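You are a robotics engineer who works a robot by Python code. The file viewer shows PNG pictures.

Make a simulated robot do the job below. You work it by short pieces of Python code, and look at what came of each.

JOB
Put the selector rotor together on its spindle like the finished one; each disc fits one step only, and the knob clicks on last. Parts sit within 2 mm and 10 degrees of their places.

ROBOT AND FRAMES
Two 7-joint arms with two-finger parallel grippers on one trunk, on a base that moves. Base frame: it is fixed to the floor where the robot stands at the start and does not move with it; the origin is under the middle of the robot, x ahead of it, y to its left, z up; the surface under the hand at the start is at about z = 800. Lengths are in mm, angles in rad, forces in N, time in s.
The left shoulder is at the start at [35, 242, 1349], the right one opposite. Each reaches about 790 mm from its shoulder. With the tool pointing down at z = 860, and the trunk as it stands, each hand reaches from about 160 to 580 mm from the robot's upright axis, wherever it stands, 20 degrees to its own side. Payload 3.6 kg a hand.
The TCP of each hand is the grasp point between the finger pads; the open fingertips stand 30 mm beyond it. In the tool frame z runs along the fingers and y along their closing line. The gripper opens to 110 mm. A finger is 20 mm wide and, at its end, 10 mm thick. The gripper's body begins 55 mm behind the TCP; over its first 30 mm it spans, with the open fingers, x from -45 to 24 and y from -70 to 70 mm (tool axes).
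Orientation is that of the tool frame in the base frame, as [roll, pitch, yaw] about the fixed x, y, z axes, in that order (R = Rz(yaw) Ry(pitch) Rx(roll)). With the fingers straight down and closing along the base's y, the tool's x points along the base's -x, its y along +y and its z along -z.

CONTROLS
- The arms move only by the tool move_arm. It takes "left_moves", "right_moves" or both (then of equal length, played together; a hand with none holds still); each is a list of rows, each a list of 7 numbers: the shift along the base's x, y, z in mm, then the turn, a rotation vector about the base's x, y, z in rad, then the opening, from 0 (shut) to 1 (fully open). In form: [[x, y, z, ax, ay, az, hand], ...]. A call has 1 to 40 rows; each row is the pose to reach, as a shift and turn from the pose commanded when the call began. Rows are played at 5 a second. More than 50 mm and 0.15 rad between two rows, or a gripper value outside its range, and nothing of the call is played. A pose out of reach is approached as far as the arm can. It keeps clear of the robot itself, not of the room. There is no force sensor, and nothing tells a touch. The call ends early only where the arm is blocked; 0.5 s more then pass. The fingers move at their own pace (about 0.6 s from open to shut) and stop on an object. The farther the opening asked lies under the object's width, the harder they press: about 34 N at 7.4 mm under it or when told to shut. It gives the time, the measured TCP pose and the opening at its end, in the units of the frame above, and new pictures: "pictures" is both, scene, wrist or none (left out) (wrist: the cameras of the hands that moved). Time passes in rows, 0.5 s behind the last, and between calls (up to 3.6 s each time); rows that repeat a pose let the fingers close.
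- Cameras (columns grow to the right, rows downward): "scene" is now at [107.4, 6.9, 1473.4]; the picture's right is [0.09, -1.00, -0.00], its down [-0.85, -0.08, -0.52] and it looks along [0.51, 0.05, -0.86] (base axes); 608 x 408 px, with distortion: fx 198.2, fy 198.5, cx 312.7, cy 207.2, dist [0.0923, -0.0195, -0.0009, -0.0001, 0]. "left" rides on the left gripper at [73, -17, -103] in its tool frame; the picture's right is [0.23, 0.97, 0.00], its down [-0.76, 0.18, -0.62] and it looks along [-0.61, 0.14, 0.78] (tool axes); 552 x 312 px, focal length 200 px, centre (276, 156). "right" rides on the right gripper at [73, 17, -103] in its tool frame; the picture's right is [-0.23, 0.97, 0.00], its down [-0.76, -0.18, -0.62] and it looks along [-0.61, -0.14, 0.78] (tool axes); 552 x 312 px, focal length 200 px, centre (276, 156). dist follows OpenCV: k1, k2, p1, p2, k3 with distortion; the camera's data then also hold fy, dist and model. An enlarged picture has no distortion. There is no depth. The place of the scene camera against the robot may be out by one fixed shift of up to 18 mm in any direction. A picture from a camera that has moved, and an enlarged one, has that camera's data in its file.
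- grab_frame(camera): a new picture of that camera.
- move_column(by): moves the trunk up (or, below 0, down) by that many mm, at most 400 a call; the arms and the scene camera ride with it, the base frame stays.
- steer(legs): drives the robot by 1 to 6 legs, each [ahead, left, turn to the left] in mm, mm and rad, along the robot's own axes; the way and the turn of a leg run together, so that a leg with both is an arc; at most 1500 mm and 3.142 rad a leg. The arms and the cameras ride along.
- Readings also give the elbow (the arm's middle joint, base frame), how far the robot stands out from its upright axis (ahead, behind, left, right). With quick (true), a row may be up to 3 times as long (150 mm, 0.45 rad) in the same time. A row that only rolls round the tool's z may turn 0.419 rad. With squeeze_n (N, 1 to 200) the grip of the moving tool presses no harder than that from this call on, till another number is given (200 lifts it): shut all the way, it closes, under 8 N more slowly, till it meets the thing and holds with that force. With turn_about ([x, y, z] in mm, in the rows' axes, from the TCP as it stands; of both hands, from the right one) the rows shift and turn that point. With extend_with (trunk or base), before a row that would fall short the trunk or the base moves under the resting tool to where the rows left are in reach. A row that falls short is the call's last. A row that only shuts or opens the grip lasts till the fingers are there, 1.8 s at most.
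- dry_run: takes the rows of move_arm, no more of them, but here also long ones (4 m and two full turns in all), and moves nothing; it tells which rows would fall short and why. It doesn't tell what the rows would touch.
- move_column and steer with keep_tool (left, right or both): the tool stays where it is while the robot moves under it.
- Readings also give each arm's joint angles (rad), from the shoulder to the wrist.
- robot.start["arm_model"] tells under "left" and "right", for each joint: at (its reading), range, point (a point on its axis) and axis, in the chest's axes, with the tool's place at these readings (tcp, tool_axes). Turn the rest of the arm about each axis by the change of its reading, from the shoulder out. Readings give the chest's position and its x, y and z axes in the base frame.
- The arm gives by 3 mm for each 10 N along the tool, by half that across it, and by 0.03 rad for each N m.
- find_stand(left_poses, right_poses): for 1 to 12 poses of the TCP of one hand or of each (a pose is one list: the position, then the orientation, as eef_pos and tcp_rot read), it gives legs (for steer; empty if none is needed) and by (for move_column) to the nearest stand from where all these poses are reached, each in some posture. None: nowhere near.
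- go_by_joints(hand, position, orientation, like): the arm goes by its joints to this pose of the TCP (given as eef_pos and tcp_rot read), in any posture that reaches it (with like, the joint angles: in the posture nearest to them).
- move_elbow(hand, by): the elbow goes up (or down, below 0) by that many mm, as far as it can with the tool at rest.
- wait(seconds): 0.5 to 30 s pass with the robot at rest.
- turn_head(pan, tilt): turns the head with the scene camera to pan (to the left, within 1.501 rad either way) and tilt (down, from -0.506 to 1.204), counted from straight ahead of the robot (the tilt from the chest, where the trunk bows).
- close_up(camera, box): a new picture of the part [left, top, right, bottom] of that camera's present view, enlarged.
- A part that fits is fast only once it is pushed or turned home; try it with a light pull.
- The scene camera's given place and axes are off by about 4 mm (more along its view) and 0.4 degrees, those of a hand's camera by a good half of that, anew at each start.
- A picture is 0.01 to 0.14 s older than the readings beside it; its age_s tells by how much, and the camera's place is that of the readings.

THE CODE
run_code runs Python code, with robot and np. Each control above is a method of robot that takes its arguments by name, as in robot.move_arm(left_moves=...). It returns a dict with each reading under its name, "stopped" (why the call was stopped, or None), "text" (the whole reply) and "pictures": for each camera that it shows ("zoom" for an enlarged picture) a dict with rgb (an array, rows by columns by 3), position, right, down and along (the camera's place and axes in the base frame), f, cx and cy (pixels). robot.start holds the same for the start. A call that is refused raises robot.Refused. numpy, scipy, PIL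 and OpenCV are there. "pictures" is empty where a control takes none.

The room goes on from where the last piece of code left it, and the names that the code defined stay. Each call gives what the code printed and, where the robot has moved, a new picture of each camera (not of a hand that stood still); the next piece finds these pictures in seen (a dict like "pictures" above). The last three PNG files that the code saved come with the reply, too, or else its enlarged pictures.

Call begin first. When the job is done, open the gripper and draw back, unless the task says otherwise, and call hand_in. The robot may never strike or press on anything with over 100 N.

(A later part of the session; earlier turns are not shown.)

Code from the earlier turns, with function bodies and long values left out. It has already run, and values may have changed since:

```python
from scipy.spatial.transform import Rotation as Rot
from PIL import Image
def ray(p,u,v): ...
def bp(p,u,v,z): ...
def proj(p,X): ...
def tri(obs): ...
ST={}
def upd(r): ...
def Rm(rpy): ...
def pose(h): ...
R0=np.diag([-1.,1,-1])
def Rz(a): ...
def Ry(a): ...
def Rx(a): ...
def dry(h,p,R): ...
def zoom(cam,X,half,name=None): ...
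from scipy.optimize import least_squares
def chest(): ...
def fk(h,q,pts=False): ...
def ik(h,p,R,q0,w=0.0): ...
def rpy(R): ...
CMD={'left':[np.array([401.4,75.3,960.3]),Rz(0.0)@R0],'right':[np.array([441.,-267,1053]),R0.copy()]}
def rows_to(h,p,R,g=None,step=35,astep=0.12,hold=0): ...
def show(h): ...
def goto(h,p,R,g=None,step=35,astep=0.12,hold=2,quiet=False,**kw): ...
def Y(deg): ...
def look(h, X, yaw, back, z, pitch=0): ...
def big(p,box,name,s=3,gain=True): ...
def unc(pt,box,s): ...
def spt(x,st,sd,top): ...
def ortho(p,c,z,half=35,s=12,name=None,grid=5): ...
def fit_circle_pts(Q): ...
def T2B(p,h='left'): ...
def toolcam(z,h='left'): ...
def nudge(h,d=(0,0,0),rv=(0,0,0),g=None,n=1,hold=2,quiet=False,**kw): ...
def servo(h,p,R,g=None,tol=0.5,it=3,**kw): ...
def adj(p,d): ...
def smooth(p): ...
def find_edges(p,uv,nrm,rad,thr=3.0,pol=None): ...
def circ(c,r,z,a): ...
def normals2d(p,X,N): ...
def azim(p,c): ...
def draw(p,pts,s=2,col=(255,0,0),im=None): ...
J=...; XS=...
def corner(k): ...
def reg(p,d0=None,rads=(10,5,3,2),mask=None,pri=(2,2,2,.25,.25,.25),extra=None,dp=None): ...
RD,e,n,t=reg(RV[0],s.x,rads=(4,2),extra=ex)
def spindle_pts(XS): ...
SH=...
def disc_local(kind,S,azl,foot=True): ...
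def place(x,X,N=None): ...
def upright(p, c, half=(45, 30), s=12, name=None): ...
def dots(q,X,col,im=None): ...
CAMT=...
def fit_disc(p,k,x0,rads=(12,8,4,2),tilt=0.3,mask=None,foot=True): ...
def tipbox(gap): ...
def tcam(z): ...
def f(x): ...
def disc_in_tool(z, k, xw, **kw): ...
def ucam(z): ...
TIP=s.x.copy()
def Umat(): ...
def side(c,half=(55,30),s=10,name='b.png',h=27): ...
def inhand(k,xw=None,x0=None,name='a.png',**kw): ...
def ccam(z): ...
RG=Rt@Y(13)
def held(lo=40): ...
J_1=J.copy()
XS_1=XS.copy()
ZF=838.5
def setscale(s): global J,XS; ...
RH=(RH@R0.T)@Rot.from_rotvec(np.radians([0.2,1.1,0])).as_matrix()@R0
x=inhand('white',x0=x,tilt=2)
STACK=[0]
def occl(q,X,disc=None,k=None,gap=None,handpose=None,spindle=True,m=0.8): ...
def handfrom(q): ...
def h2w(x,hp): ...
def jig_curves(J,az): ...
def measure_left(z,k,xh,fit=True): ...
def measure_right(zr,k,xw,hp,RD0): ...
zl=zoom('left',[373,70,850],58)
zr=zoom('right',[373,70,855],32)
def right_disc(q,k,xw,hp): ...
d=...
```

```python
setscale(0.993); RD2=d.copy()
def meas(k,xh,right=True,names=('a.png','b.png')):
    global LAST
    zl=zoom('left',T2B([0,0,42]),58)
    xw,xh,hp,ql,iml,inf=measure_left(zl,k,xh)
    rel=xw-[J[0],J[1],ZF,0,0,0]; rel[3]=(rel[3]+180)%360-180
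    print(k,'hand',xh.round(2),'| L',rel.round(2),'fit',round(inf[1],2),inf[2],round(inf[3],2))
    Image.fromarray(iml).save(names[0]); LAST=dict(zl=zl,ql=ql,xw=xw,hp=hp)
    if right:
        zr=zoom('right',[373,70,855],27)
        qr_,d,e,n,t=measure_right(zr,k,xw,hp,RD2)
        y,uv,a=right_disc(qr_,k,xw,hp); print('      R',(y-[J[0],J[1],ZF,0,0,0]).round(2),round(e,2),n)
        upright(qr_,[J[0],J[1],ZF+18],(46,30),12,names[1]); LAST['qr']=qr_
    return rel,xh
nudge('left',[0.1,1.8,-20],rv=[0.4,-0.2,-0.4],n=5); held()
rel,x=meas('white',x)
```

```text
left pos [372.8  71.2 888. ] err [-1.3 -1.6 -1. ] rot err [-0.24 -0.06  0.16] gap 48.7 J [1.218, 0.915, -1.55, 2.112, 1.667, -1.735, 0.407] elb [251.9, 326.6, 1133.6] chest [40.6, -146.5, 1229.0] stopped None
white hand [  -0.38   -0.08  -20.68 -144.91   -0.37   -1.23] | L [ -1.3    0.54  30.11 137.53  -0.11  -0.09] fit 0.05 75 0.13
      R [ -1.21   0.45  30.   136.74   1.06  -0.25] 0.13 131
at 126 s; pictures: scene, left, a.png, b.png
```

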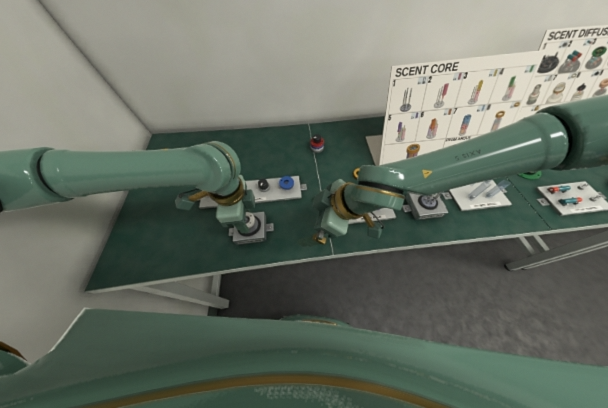

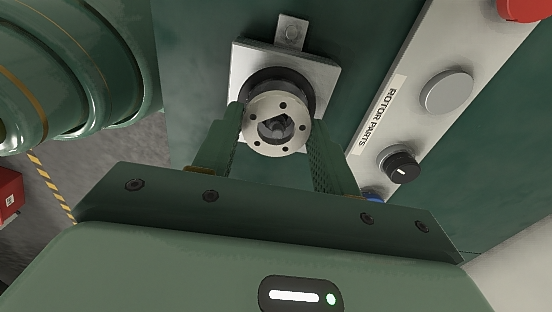

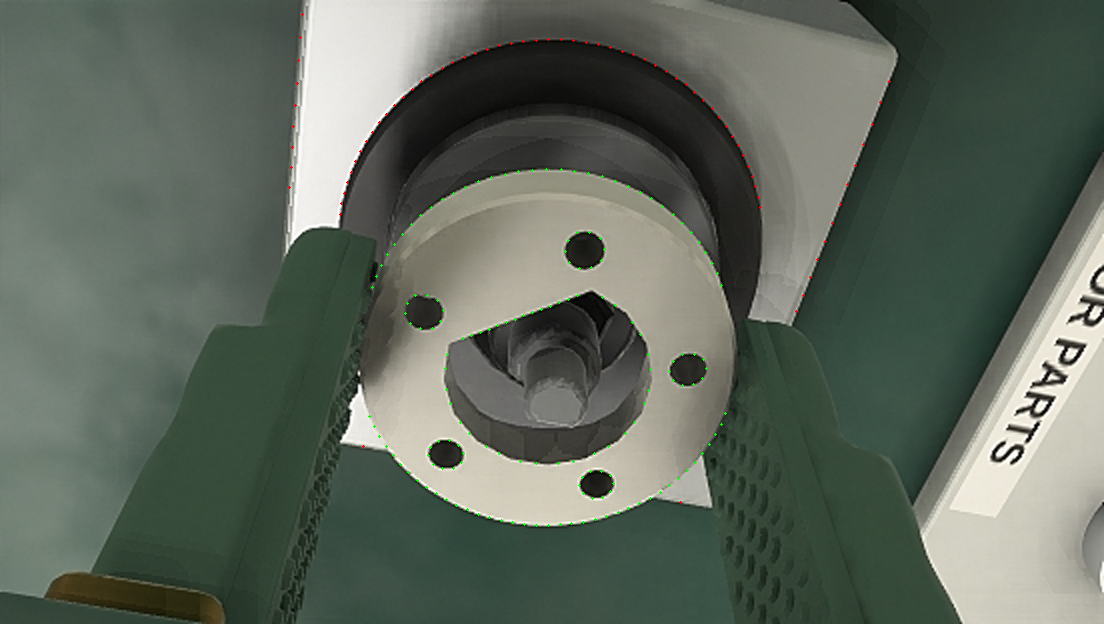

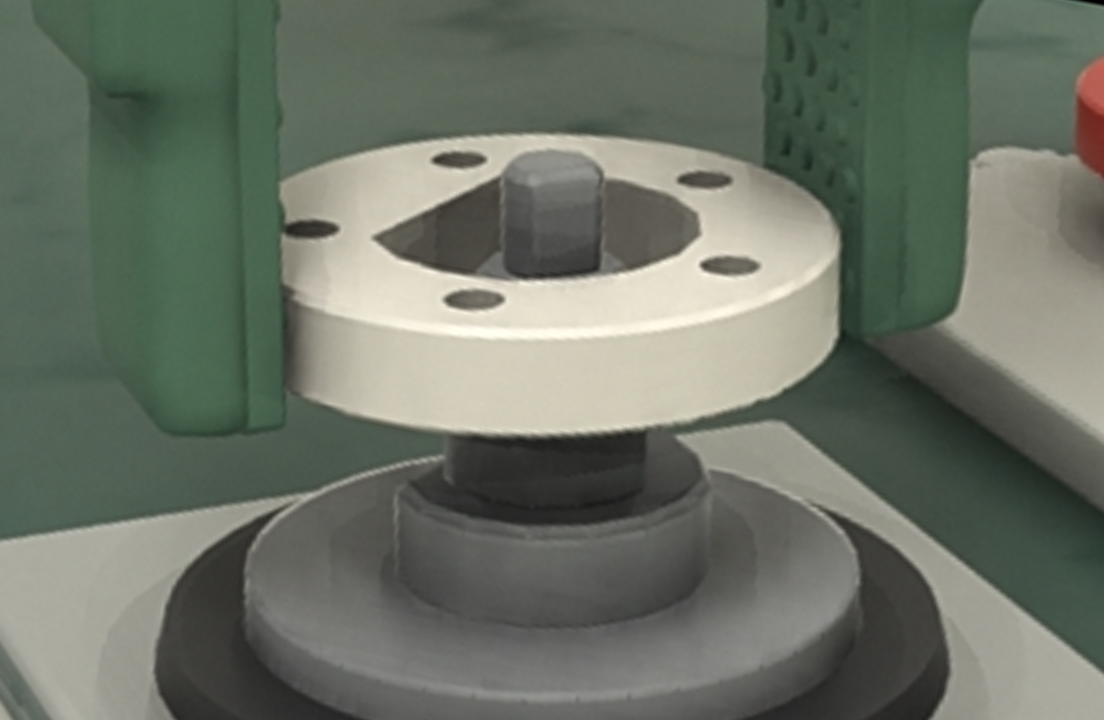

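```python
nudge('left',[0,0,-6],n=3); held()
nudge('left',[1.0,-0.4,-4],n=2); held()
rel,x=meas('white',x)
```

```text
left pos [374.1  72.5 883.6] err [ 0.  -0.3  0.6] rot err [-0.24 -0.06  0.16] gap 48.7 J [1.208, 0.911, -1.552, 2.103, 1.653, -1.724, 0.398] elb [250.9, 324.5, 1130.7] chest [40.6, -146.5, 1229.0] stopped None
left pos [373.   71.3 877.6] err [-2.1 -1.1 -1.4] rot err [-0.31 -0.02  0.28] gap 48.7 J [1.197, 0.904, -1.553, 2.093, 1.637, -1.716, 0.393] elb [251.0, 323.9, 1126.1] chest [40.6, -146.4, 1229.0] stopped None
white hand [  -0.41   -0.1   -20.64 -144.93   -0.42   -1.16] | L [ -0.64  -0.02  20.7  137.48  -0.1    0.01] fit 0.08 78 0.12
      R [ -0.67  -0.19  20.33 137.52   0.81  -0.34] 0.09 90
at 128 s; pictures: scene, left, a.png, b.png
```

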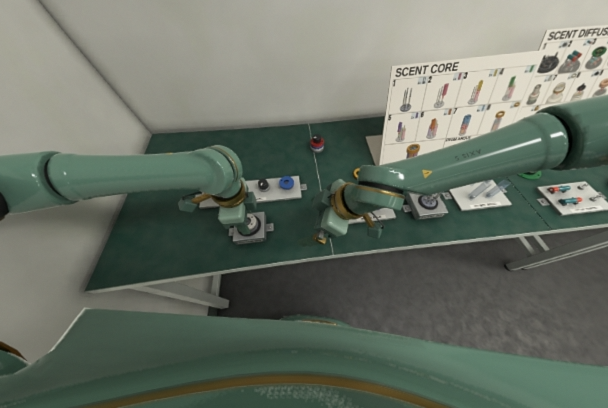

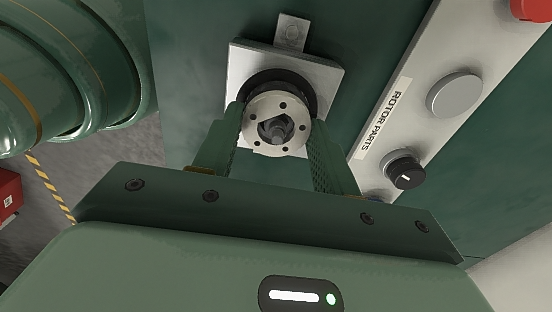

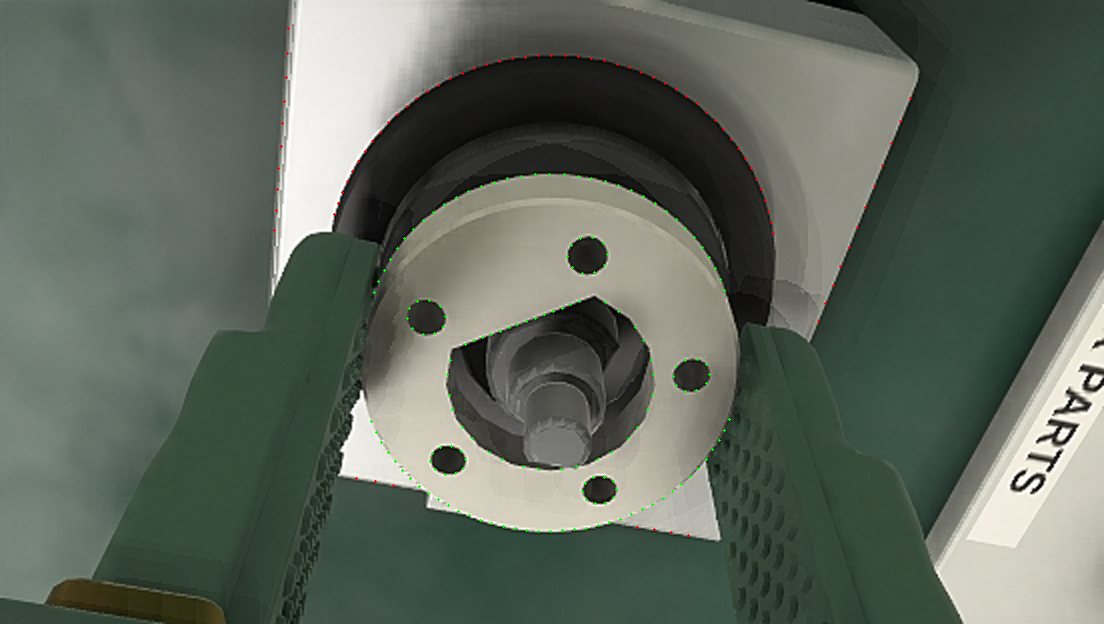

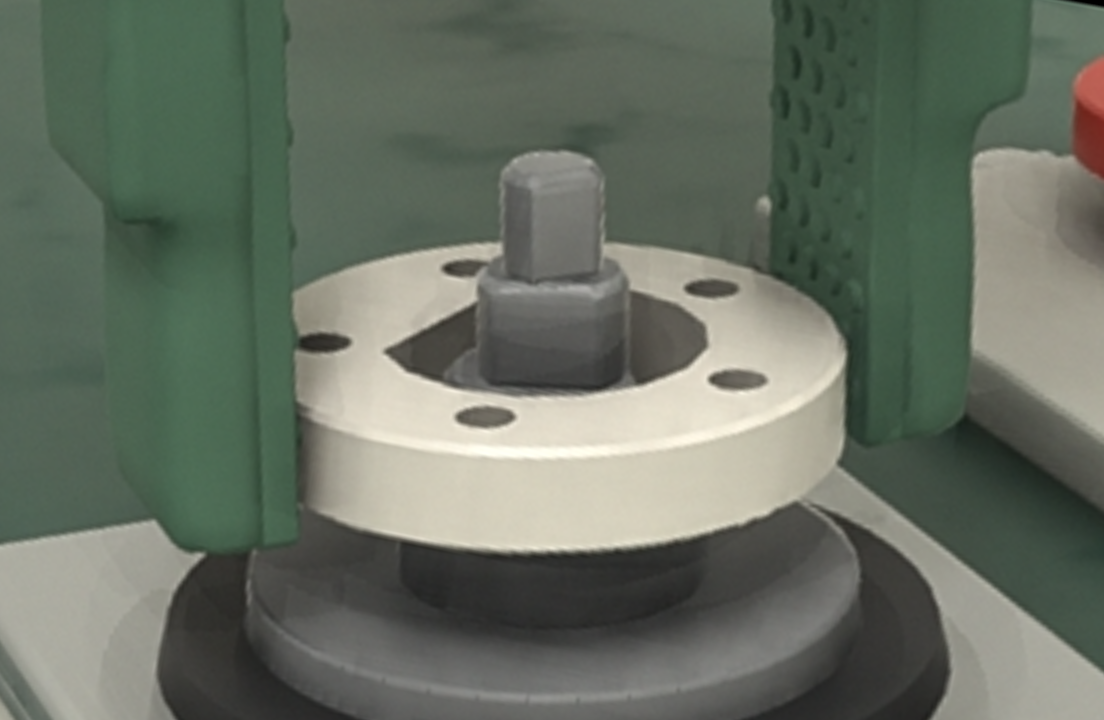

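```python
nudge('left',[0.65,0.1,-2],n=2); held()
rel,x=meas('white',x,right=False)
if np.hypot(*rel[:2])<0.7:
    nudge('left',[-rel[0]*0.7,-rel[1]*0.7,-5],n=5); held()
    rel,x=meas('white',x)
```

```text
left pos [375.5  72.4 876.5] err [-0.2 -0.1 -0.5] rot err [-0.31 -0.02  0.28] gap 48.7 J [1.194, 0.902, -1.553, 2.084, 1.634, -1.71, 0.386] elb [251.0, 323.9, 1126.1] chest [40.6, -146.4, 1229.0] stopped None
white hand [  -0.41   -0.1   -20.66 -144.88   -0.31   -1.09] | L [  0.95   0.42  18.88 137.5   -0.    -0.06] fit 0.06 80 0.12
at 129 s; pictures: scene, a.png
```

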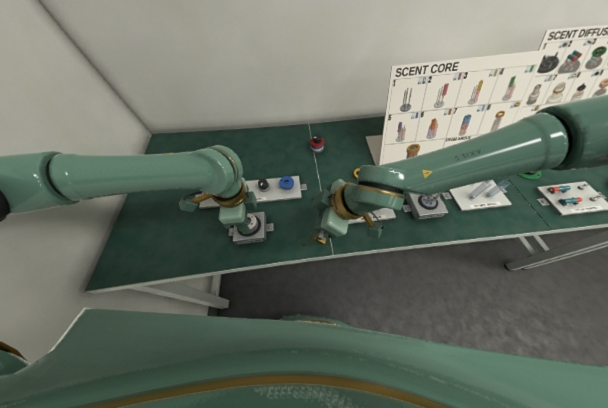

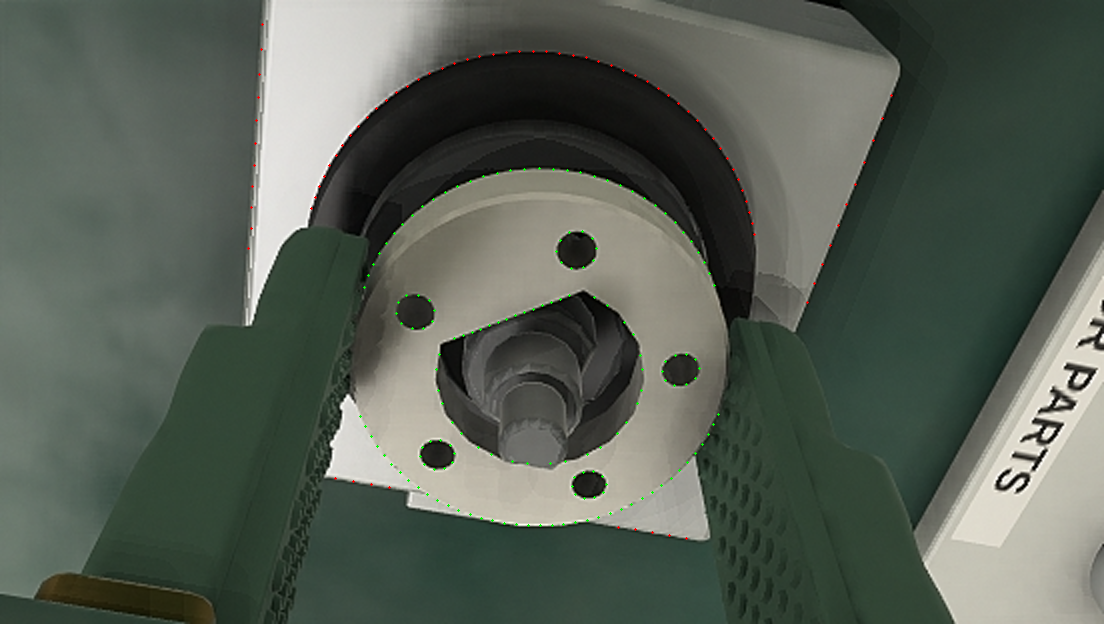

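```python
nudge('left',[-0.6,-0.25,-1],n=1,hold=0,quiet=True)
nudge('left',[0,0,-4],n=5); held()
rel,x=meas('white',x)
```

```text
left pos [372.7  72.  872.8] err [-2.4 -0.2  0.8] rot err [-0.25 -0.01  0.22] gap 48.7 J [1.182, 0.899, -1.555, 2.077, 1.616, -1.7, 0.38] elb [249.6, 321.3, 1123.3] chest [40.6, -146.5, 1229.0] stopped None
white hand [  -0.38   -0.09  -20.74 -144.89   -0.37   -0.96] | L [  0.18   0.05  13.58 137.5    0.12   0.06] fit 0.07 85 0.1
      R [  0.22  -0.16  13.29 136.91   0.75  -0.32] 0.08 77
at 131 s; pictures: scene, left, a.png, b.png
```

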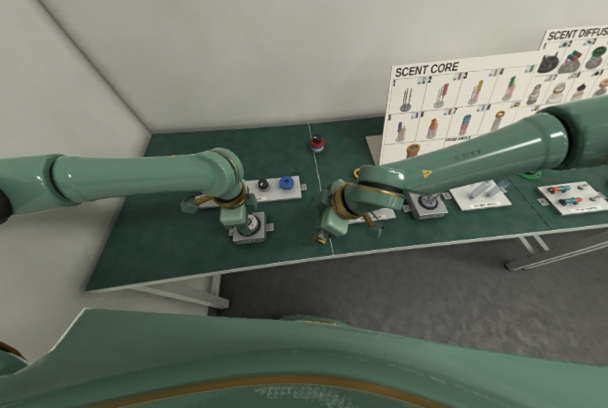

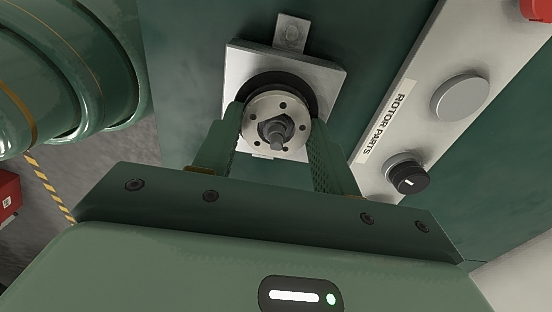

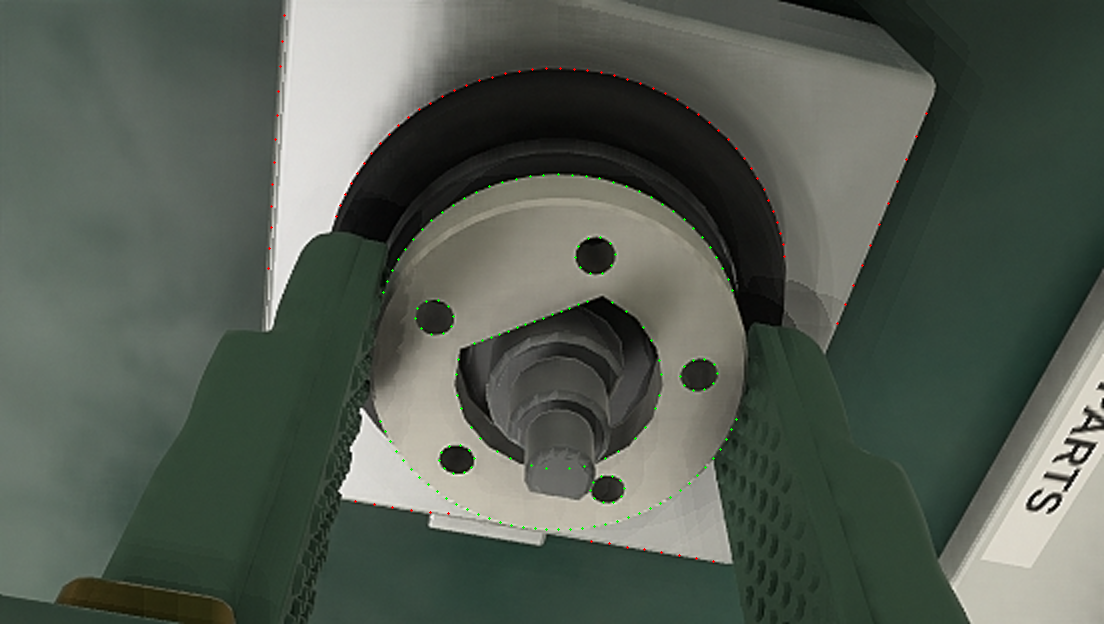

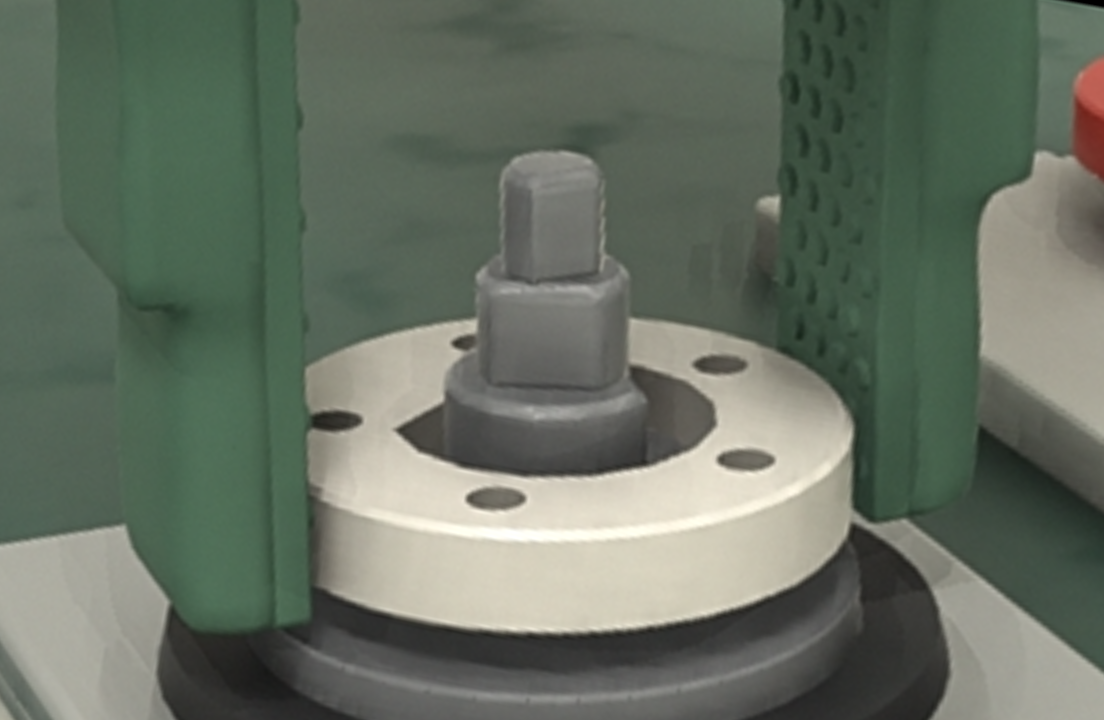

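```python
nudge('left',[0,0,-4.3],n=4); held()
rel,x=meas('white',x,right=False)
nudge('left',g=0.47,hold=3,quiet=True); nudge('left',g=0.6,hold=3)
rel,x2=meas('white',x)
```

```text
left pos [373.9  70.9 867.8] err [-1.2 -1.3  0.1] rot err [-0.27  0.1   0.23] gap 48.7 J [1.176, 0.895, -1.557, 2.07, 1.611, -1.696, 0.375] elb [252.6, 319.8, 1121.8] chest [40.4, -146.4, 1229.0] stopped None
white hand [  -0.36   -0.09  -20.79 -144.93   -0.43   -0.91] | L [  0.04  -0.32  10.83 137.48   0.11   0.18] fit 0.08 90 0.08
left pos [373.2  70.4 867.3] err [-1.9 -1.8 -0.4] rot err [-0.37  0.26  0.29] gap 65.8 J [1.173, 0.895, -1.557, 2.066, 1.609, -1.693, 0.374] elb [252.6, 319.8, 1121.8] chest [40.6, -146.5, 1229.0] stopped None
white hand [  -0.64   -0.17  -21.3  -144.61   -0.41   -1.24] | L [ -0.21   0.02   8.96 137.83  -0.2    0.13] fit 0.11 110 0.11
      R [ -0.42  -1.12   9.31 137.8    0.69  -0.04] 0.08 72
at 134 s; pictures: scene, left, a.png, b.png
```

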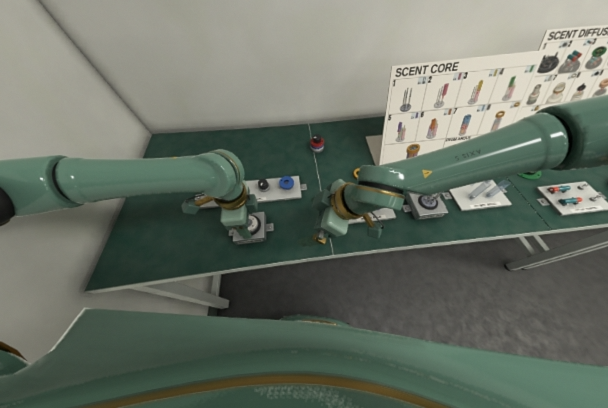

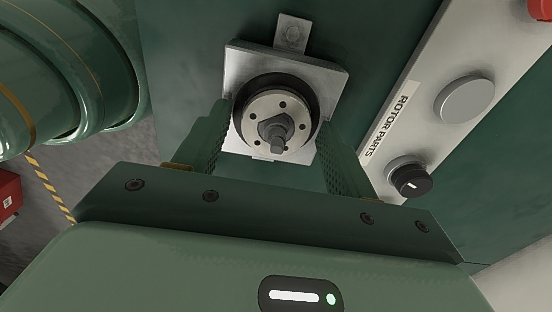

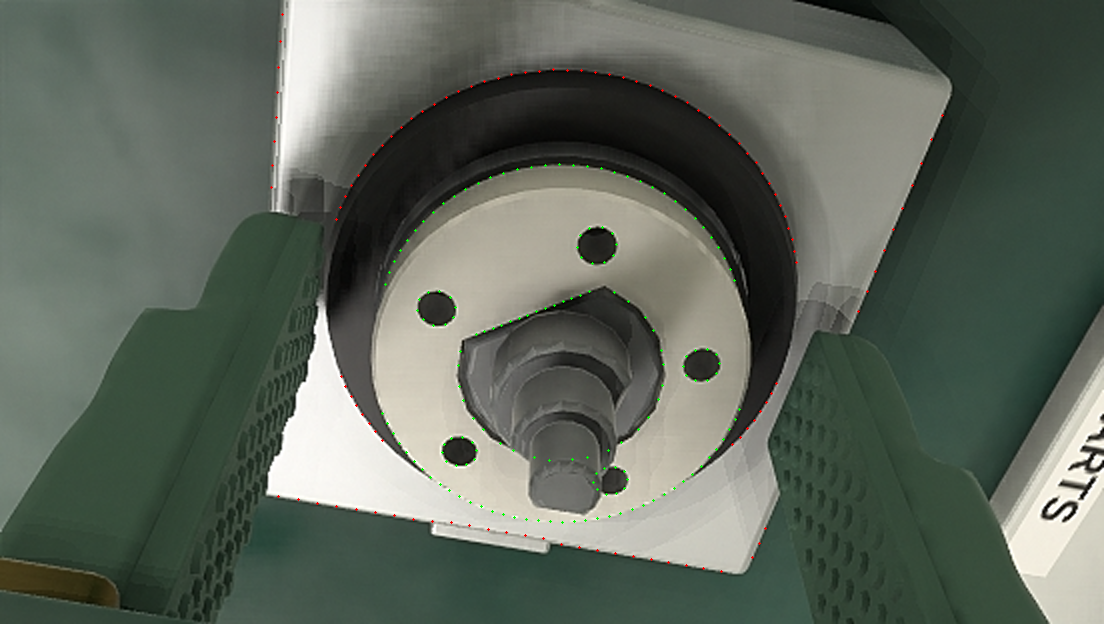

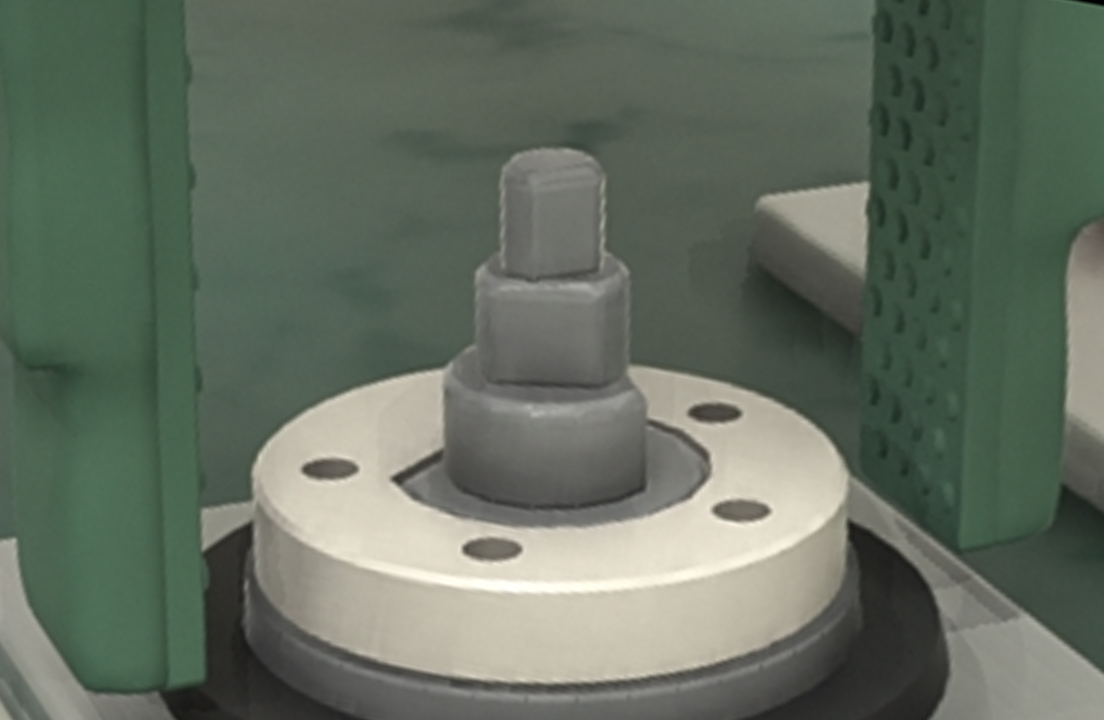

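```python
STACK[0]=1
nudge('left',[0,0,62],n=4,g=0.62)
YB=-186.
goto('left',[543.5,-10,925],Y(YB))
goto('left',[543.5,-10,880],Y(YB),step=20)
x=inhand('blue',x0=[0,0,-52,-106.7-YB,0,0],rads=(20,12,8,4,2))
```

```text
left pos [374.9  70.  930. ] err [-0.2 -2.2  0.3] rot err [-0.3  -0.31  0.22] gap 68.0 J [1.319, 0.934, -1.534, 2.175, 1.801, -1.815, 0.466] elb [255.2, 330.2, 1151.3] chest [40.7, -146.4, 1229.0] stopped None
left pos [542.   -8.7 923.2] err [-1.5  1.3 -1.8] rot err [-0.24  0.2   0.16] gap 68.0 J [1.283, 0.412, -1.293, 1.342, 1.824, -1.937, -1.74] elb [337.7, 197.1, 1119.3] chest [40.6, -146.4, 1229.0] stopped None
left pos [542.3 -10.2 878. ] err [-1.2 -0.2 -2. ] rot err [-0.24  0.2   0.27] gap 68.0 J [1.204, 0.38, -1.292, 1.267, 1.709, -1.84, -1.827] elb [331.5, 186.3, 1096.3] chest [40.7, -146.6, 1229.0] stopped None
blue in hand frame [ -2.18  -1.38 -51.36  79.16  -0.26   0.06] 0.08
at 141 s; pictures: scene, left, a.png
```

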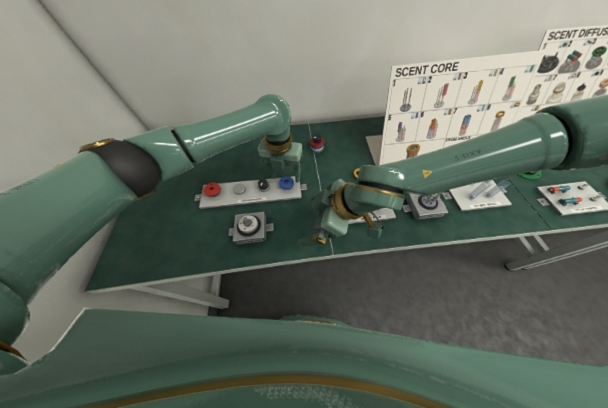

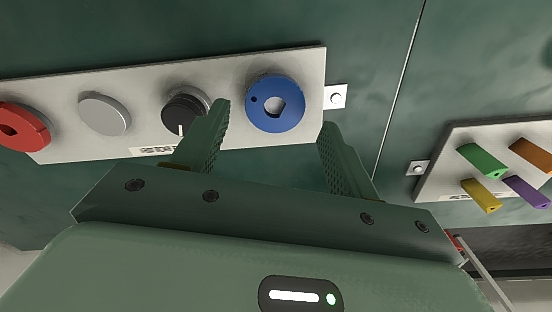

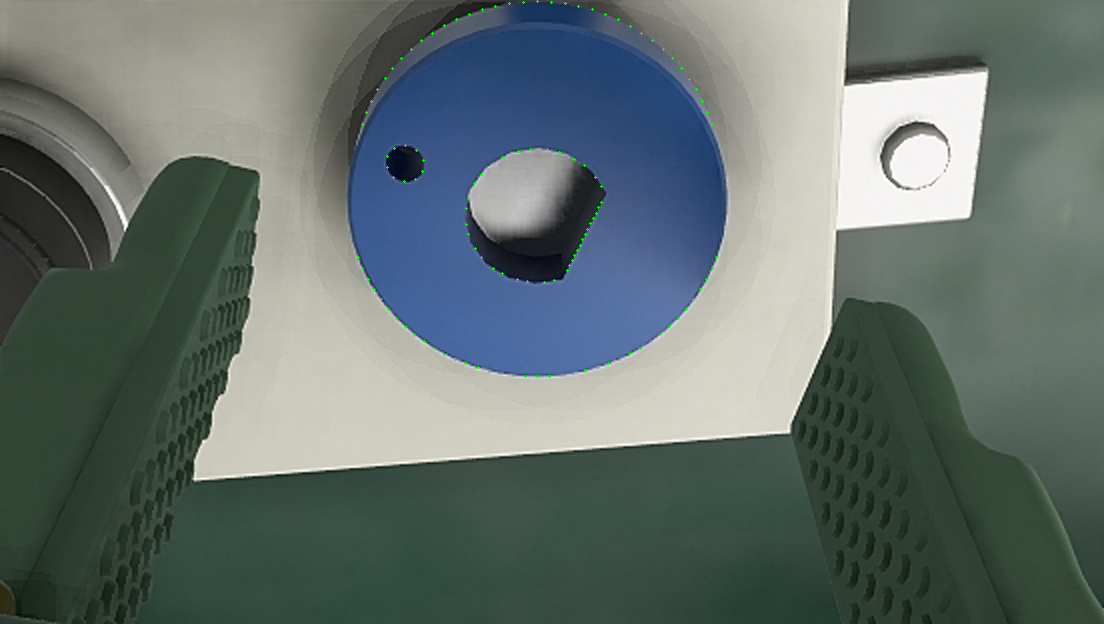

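```python
def approach(k,x,zt=-20.8,fn=None):
    fn=fn or inhand
    nudge('left',Umat()@np.array([x[0],x[1],x[2]-zt+6]),n=3)
    x=fn(k,x0=np.r_[0,0,zt-6,x[3],0,0],rads=(14,8,4,2),name=None)
    for i in range(4):
        d=np.array([x[0],x[1],x[2]-zt])
        if np.abs(d).max()<0.7: break
        nudge('left',Umat()@d*(1 if i==0 else 0.7),quiet=True); x=fn(k,x0=np.r_[0,0,zt,x[3],0,0],name=None)
    return x
def grip(k,x,pre=0.5,fn=None):
    fn=fn or inhand
    nudge('left',g=pre,hold=2,quiet=True)
    nudge('left',g=0.0,hold=7,squeeze_n=7,quiet=True)
    nudge('left',g=0.0,hold=4,squeeze_n=200)
    return fn(k,x0=x,tilt=2)
x=approach('blue',x)
x=grip('blue',x)
nudge('left',[0,0,12],n=4); held()
x=inhand('blue',x0=x,tilt=2)
```

```text
left pos [543.9  -9.5 854.1] err [-1.9 -0.6 -1.3] rot err [-0.24  0.2   0.27] gap 68.0 J [1.166, 0.354, -1.29, 1.199, 1.648, -1.777, -1.892] elb [328.7, 178.4, 1086.1] chest [40.6, -146.5, 1229.0] stopped None
blue in hand frame [  0.1   -0.31 -26.34  79.2   -0.18   0.18] 0.1
blue in hand frame [  0.89   0.15 -21.86  79.15  -0.15   0.18] 0.09
blue in hand frame [ -0.44  -0.39 -21.59  79.17  -0.16   0.16] 0.09
blue in hand frame [ -0.57  -0.39 -20.45  79.15  -0.16   0.18] 0.1
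left pos [544.8  -8.6 849.8] err [-0.7 -0.3  1.2] rot err [-0.23  0.31  0.27] gap 48.5 J [1.159, 0.351, -1.29, 1.185, 1.637, -1.765, -1.906] elb [326.8, 179.1, 1081.4] chest [40.7, -146.5, 1229.0] stopped None
blue in hand frame [ -0.59  -0.03 -20.37  79.23  -0.25   0.29] 0.1
left pos [544.1  -9.1 858.5] err [-1.4 -0.8 -2.1] rot err [-0.23  0.31  0.27] gap 48.5 J [1.173, 0.36, -1.288, 1.213, 1.66, -1.792, -1.878] elb [329.5, 179.7, 1088.1] chest [40.8, -146.6, 1229.0] stopped None
blue in hand frame [ -0.55  -0.01 -20.37  79.17  -0.2    0.34] 0.09
at 150 s; pictures: scene, left, a.png
```

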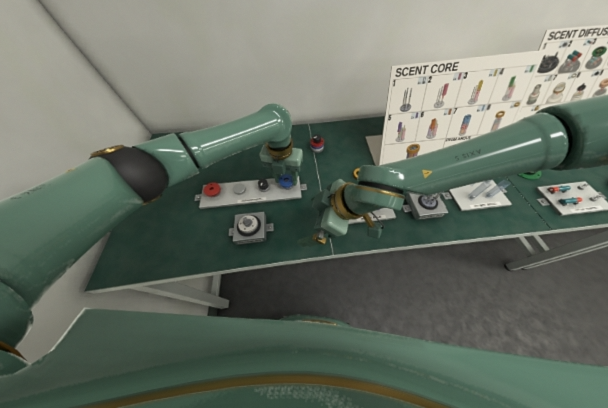

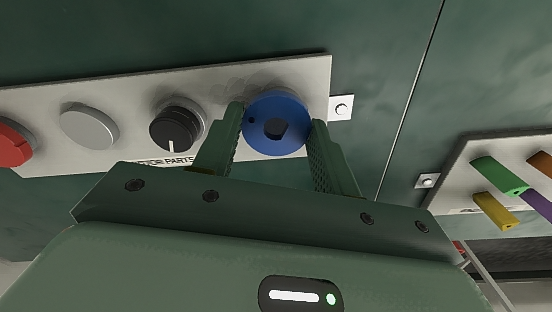

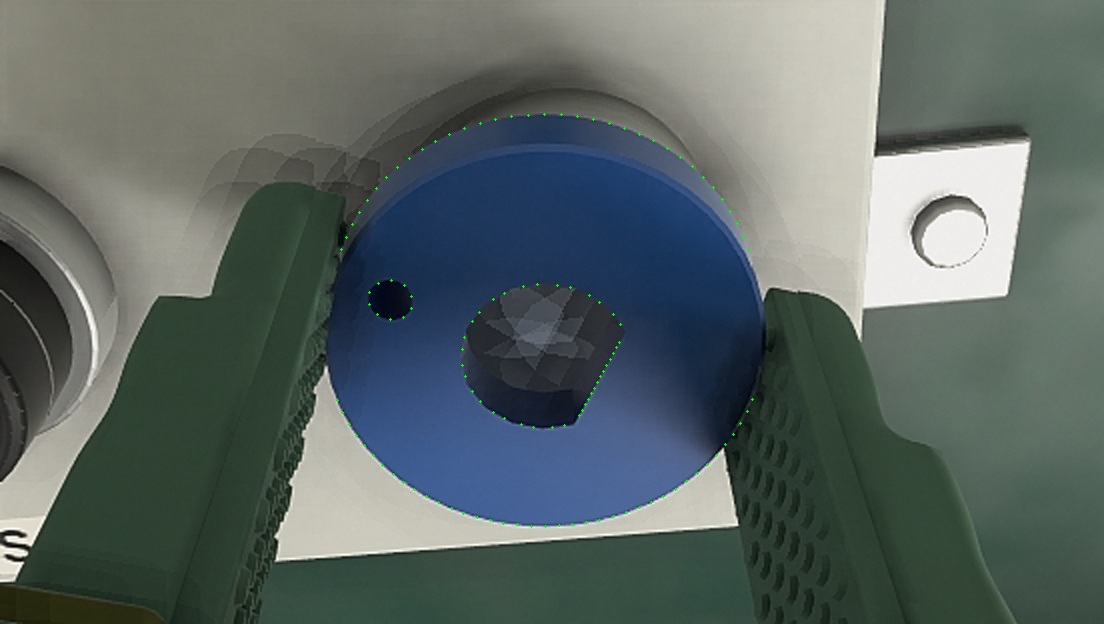

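```python
def carry(k,x,target,fn=None,zturn=880,zover=920,zend=910):
    fn=fn or inhand
    p=CMD['left'][0].copy(); p[2]=zturn
    goto('left',p,CMD['left'][1],step=8,hold=1,quiet=True); held(20)
    U=Umat(); y0=np.degrees(np.arctan2(U[1,0],U[0,0])); y1=target-x[3]; y1=(y1+180)%360-180
    if y0>90: y0-=360
    print('turn',y0,y1)
    n=int(np.ceil(abs(y1-y0)/40))
    for i in range(1,n+1):
        goto('left',p,Y(y0+(y1-y0)*i/n),astep=0.05,hold=1,quiet=True); held(20)
    x=fn(k,x0=x,tilt=2,name=None)
    RH=Y(y1)@R0.T@Rot.from_rotvec(np.radians([-x[4]-0.2,-x[5],0])).as_matrix()@R0
    p[2]=zover; goto('left',p,RH,step=8,hold=1,quiet=True); held(20)
    off=RH@R0.T@np.array([x[0],x[1],0])
    t=np.array([374.8,72.0,zover])-off
    goto('left',t,RH,step=8,quiet=True); held(20)
    t[2]=zend; goto('left',t,RH,step=3); held(20)
    return x
x=carry('blue',x,2.6)
rel,x=meas('blue',x)
```

```text
turn -185.99999999999997 -76.57394926631976
blue in hand frame [ -0.55   0.   -20.43  79.22  -0.33  -0.21] 0.14
left pos [373.1  71.1 908.5] err [-1.8 -0.4 -1.5] rot err [-0.46  0.05  0.22] gap 48.5 J [1.208, 0.935, -1.471, 2.142, 1.737, -1.784, 0.431] elb [245.9, 329.0, 1136.6] chest [40.7, -146.5, 1228.9] stopped None
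blue hand [ -0.51  -0.02 -20.47  79.34   0.17   0.03] | L [ 0.13 -0.42 51.26  3.02 -0.28 -0.11] fit 0.07 63 0.12
      R [-0.31 -0.41 51.    3.64  0.63  0.21] 0.09 94
at 168 s; pictures: scene, left, a.png, b.png
```

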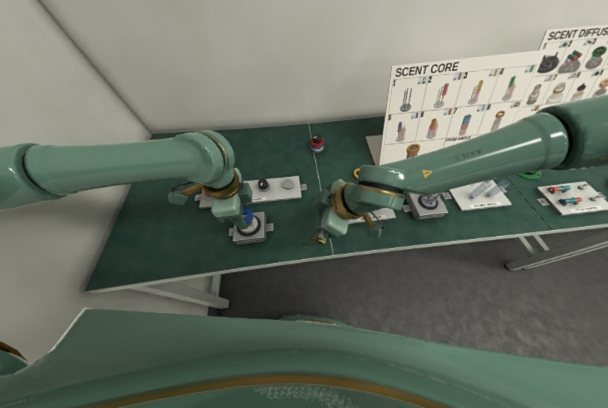

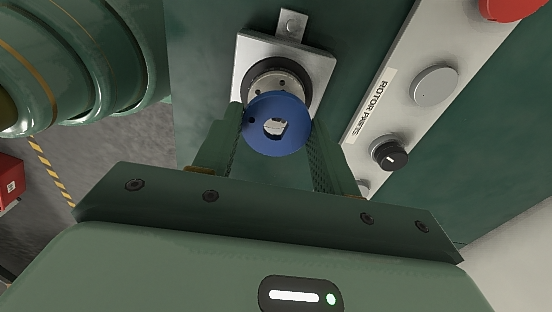

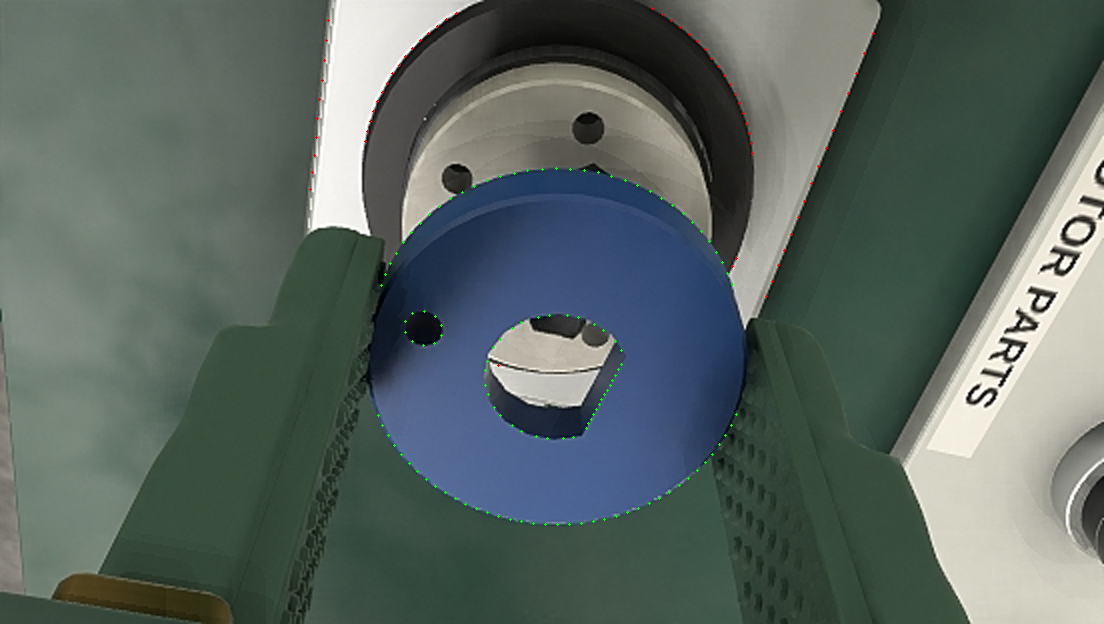

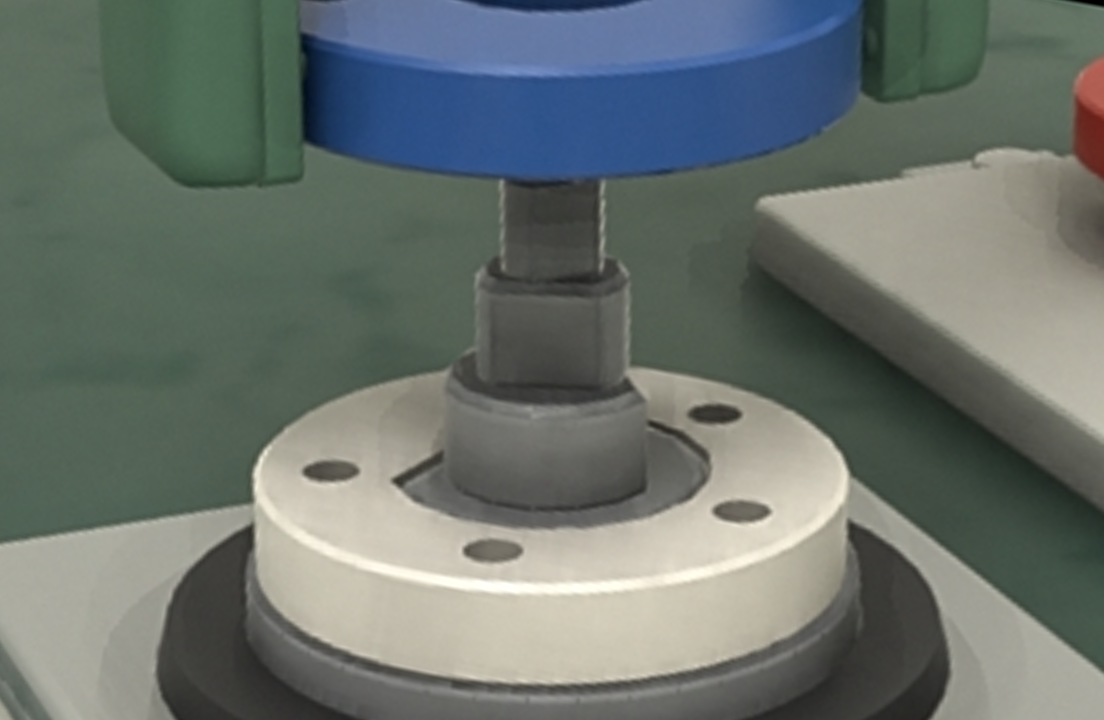

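```python
nudge('left',[1.0,0.4,-13],rv=[0.2,0,-0.4],n=4); held()
rel,x=meas('blue',x,right=False)
nudge('left',[(0.6-rel[0])*0.7,-rel[1]*0.7,-1],hold=0,quiet=True)
nudge('left',[0,0,29.5-rel[2]+1],n=5); held()
rel,x=meas('blue',x)
```

```text
left pos [375.9  71.3 896.4] err [-0.  -0.6 -0.6] rot err [-0.13  0.05  0.11] gap 48.5 J [1.183, 0.922, -1.478, 2.114, 1.7, -1.77, 0.408] elb [246.5, 331.0, 1127.9] chest [40.7, -146.5, 1228.9] stopped None
blue hand [ -0.55  -0.01 -20.45  79.24  -0.18   0.09] | L [ 1.48 -0.28 38.39  2.44  0.19  0.28] fit 0.06 68 0.12
left pos [374.5  70.4 889.3] err [-0.8 -1.7  1.2] rot err [-0.27  0.15  0.05] gap 48.5 J [1.168, 0.915, -1.482, 2.101, 1.677, -1.756, 0.4] elb [244.3, 326.4, 1125.0] chest [40.6, -146.4, 1228.9] stopped None
blue hand [ -0.62  -0.03 -20.35  79.21  -0.24   0.12] | L [ 1.54 -0.82 31.49  2.45  0.14  0.33] fit 0.07 76 0.13
      R [ 1.39 -0.92 31.15  2.34  1.09  0.06] 0.09 94
at 171 s; pictures: scene, left, a.png, b.png
```

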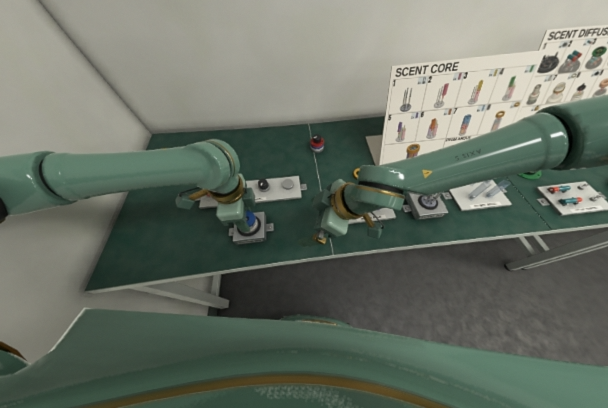

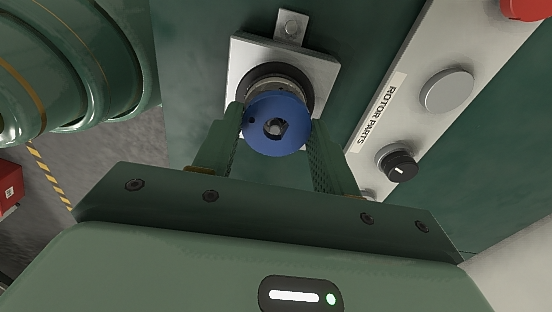

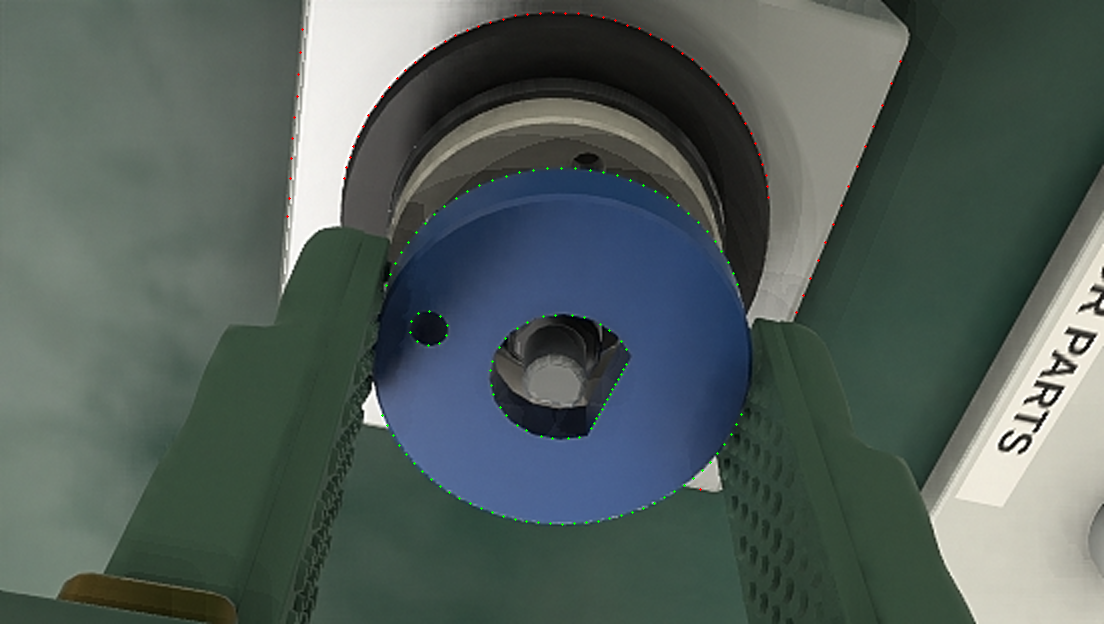

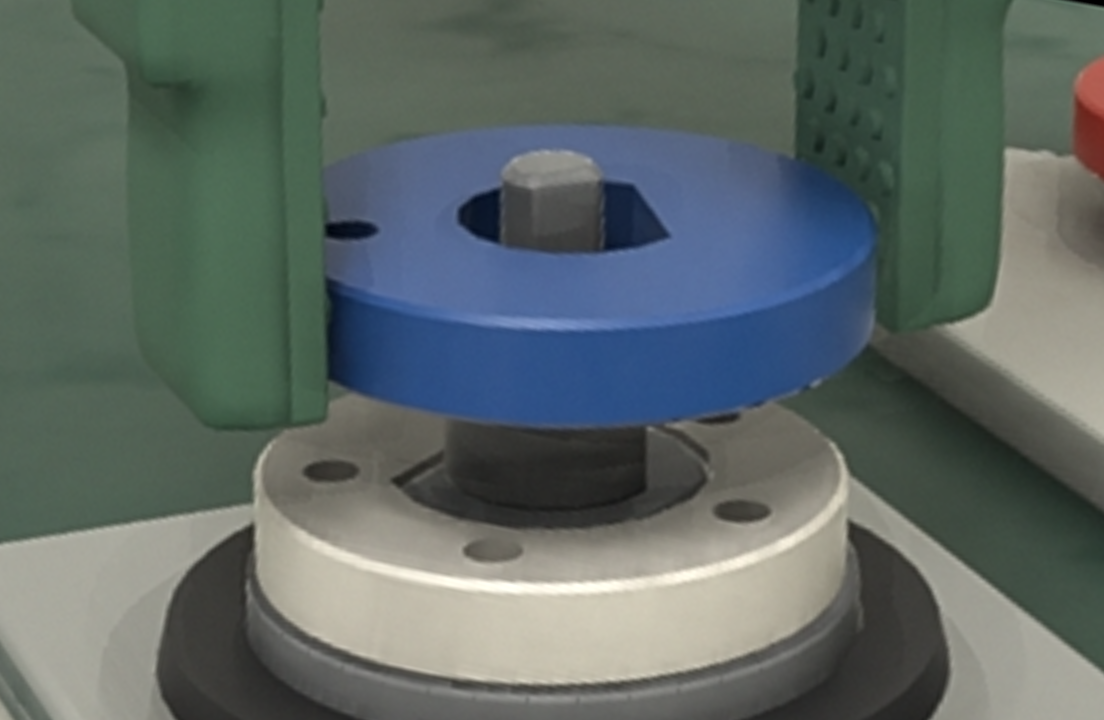

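```python
def centre(k,x,rel,tol=0.55,it=4,dz=0,fn=None,tg=(0,0)):
    fn=fn or meas
    for i in range(it):
        e=rel[:2]-tg
        if np.hypot(*e)<tol: break
        nudge('left',[-e[0]*0.7,-e[1]*0.7,dz if i==0 else 0],quiet=True); held(20)
        rel,x=fn(k,x,right=False)
    return rel,x
rel,x=centre('blue',x,rel,dz=-1)
```

```text
blue hand [ -0.61  -0.03 -20.34  79.19  -0.19   0.15] | L [-0.18  0.03 29.85  2.4   0.19  0.32] fit 0.06 77 0.1
at 172 s; pictures: scene, a.png
```

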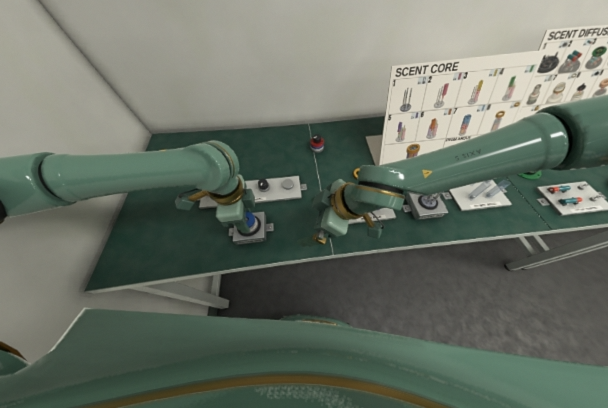

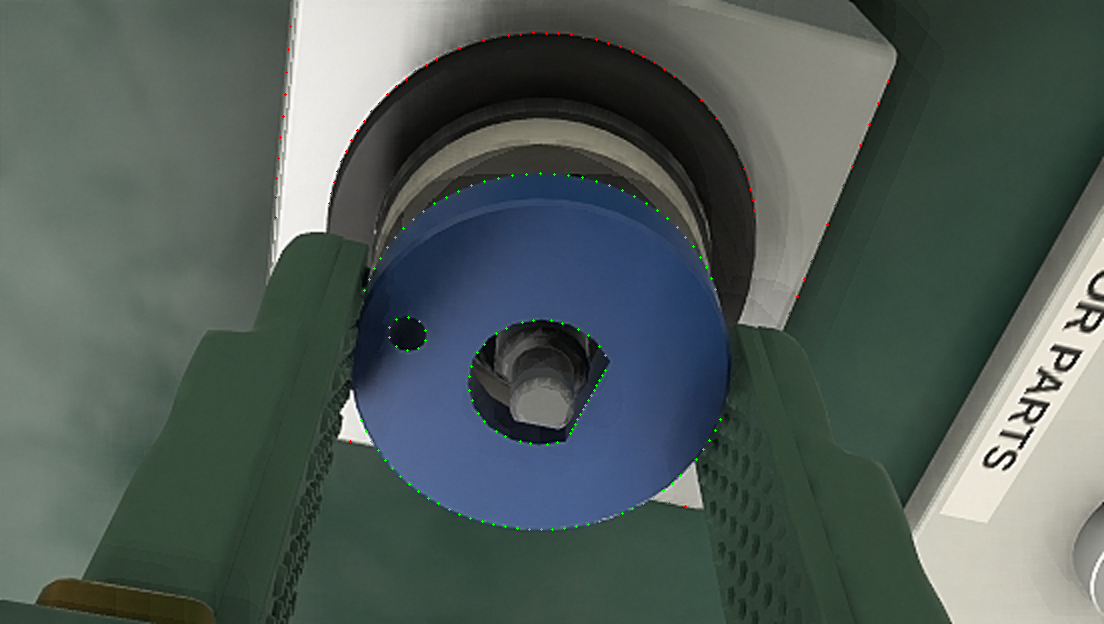

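```python
nudge('left',[0,0,-6.5],n=7); held()
rel,x=meas('blue',x)
```

```text
left pos [374.2  71.9 879.9] err [-0.  -0.7 -0.7] rot err [-0.17 -0.02  0.22] gap 48.5 J [1.145, 0.915, -1.485, 2.094, 1.644, -1.737, 0.389] elb [248.2, 324.6, 1122.2] chest [41.1, -146.4, 1228.8] stopped None
blue hand [ -1.94  -0.06 -19.04  80.51  -1.37  -0.86] | L [-0.59  1.42 23.6   3.76 -1.02  1.15] fit 0.06 78 0.42
      R [-0.02  0.66 21.82  0.33  1.01  0.05] 0.09 85
at 174 s; pictures: scene, left, a.png, b.png
```

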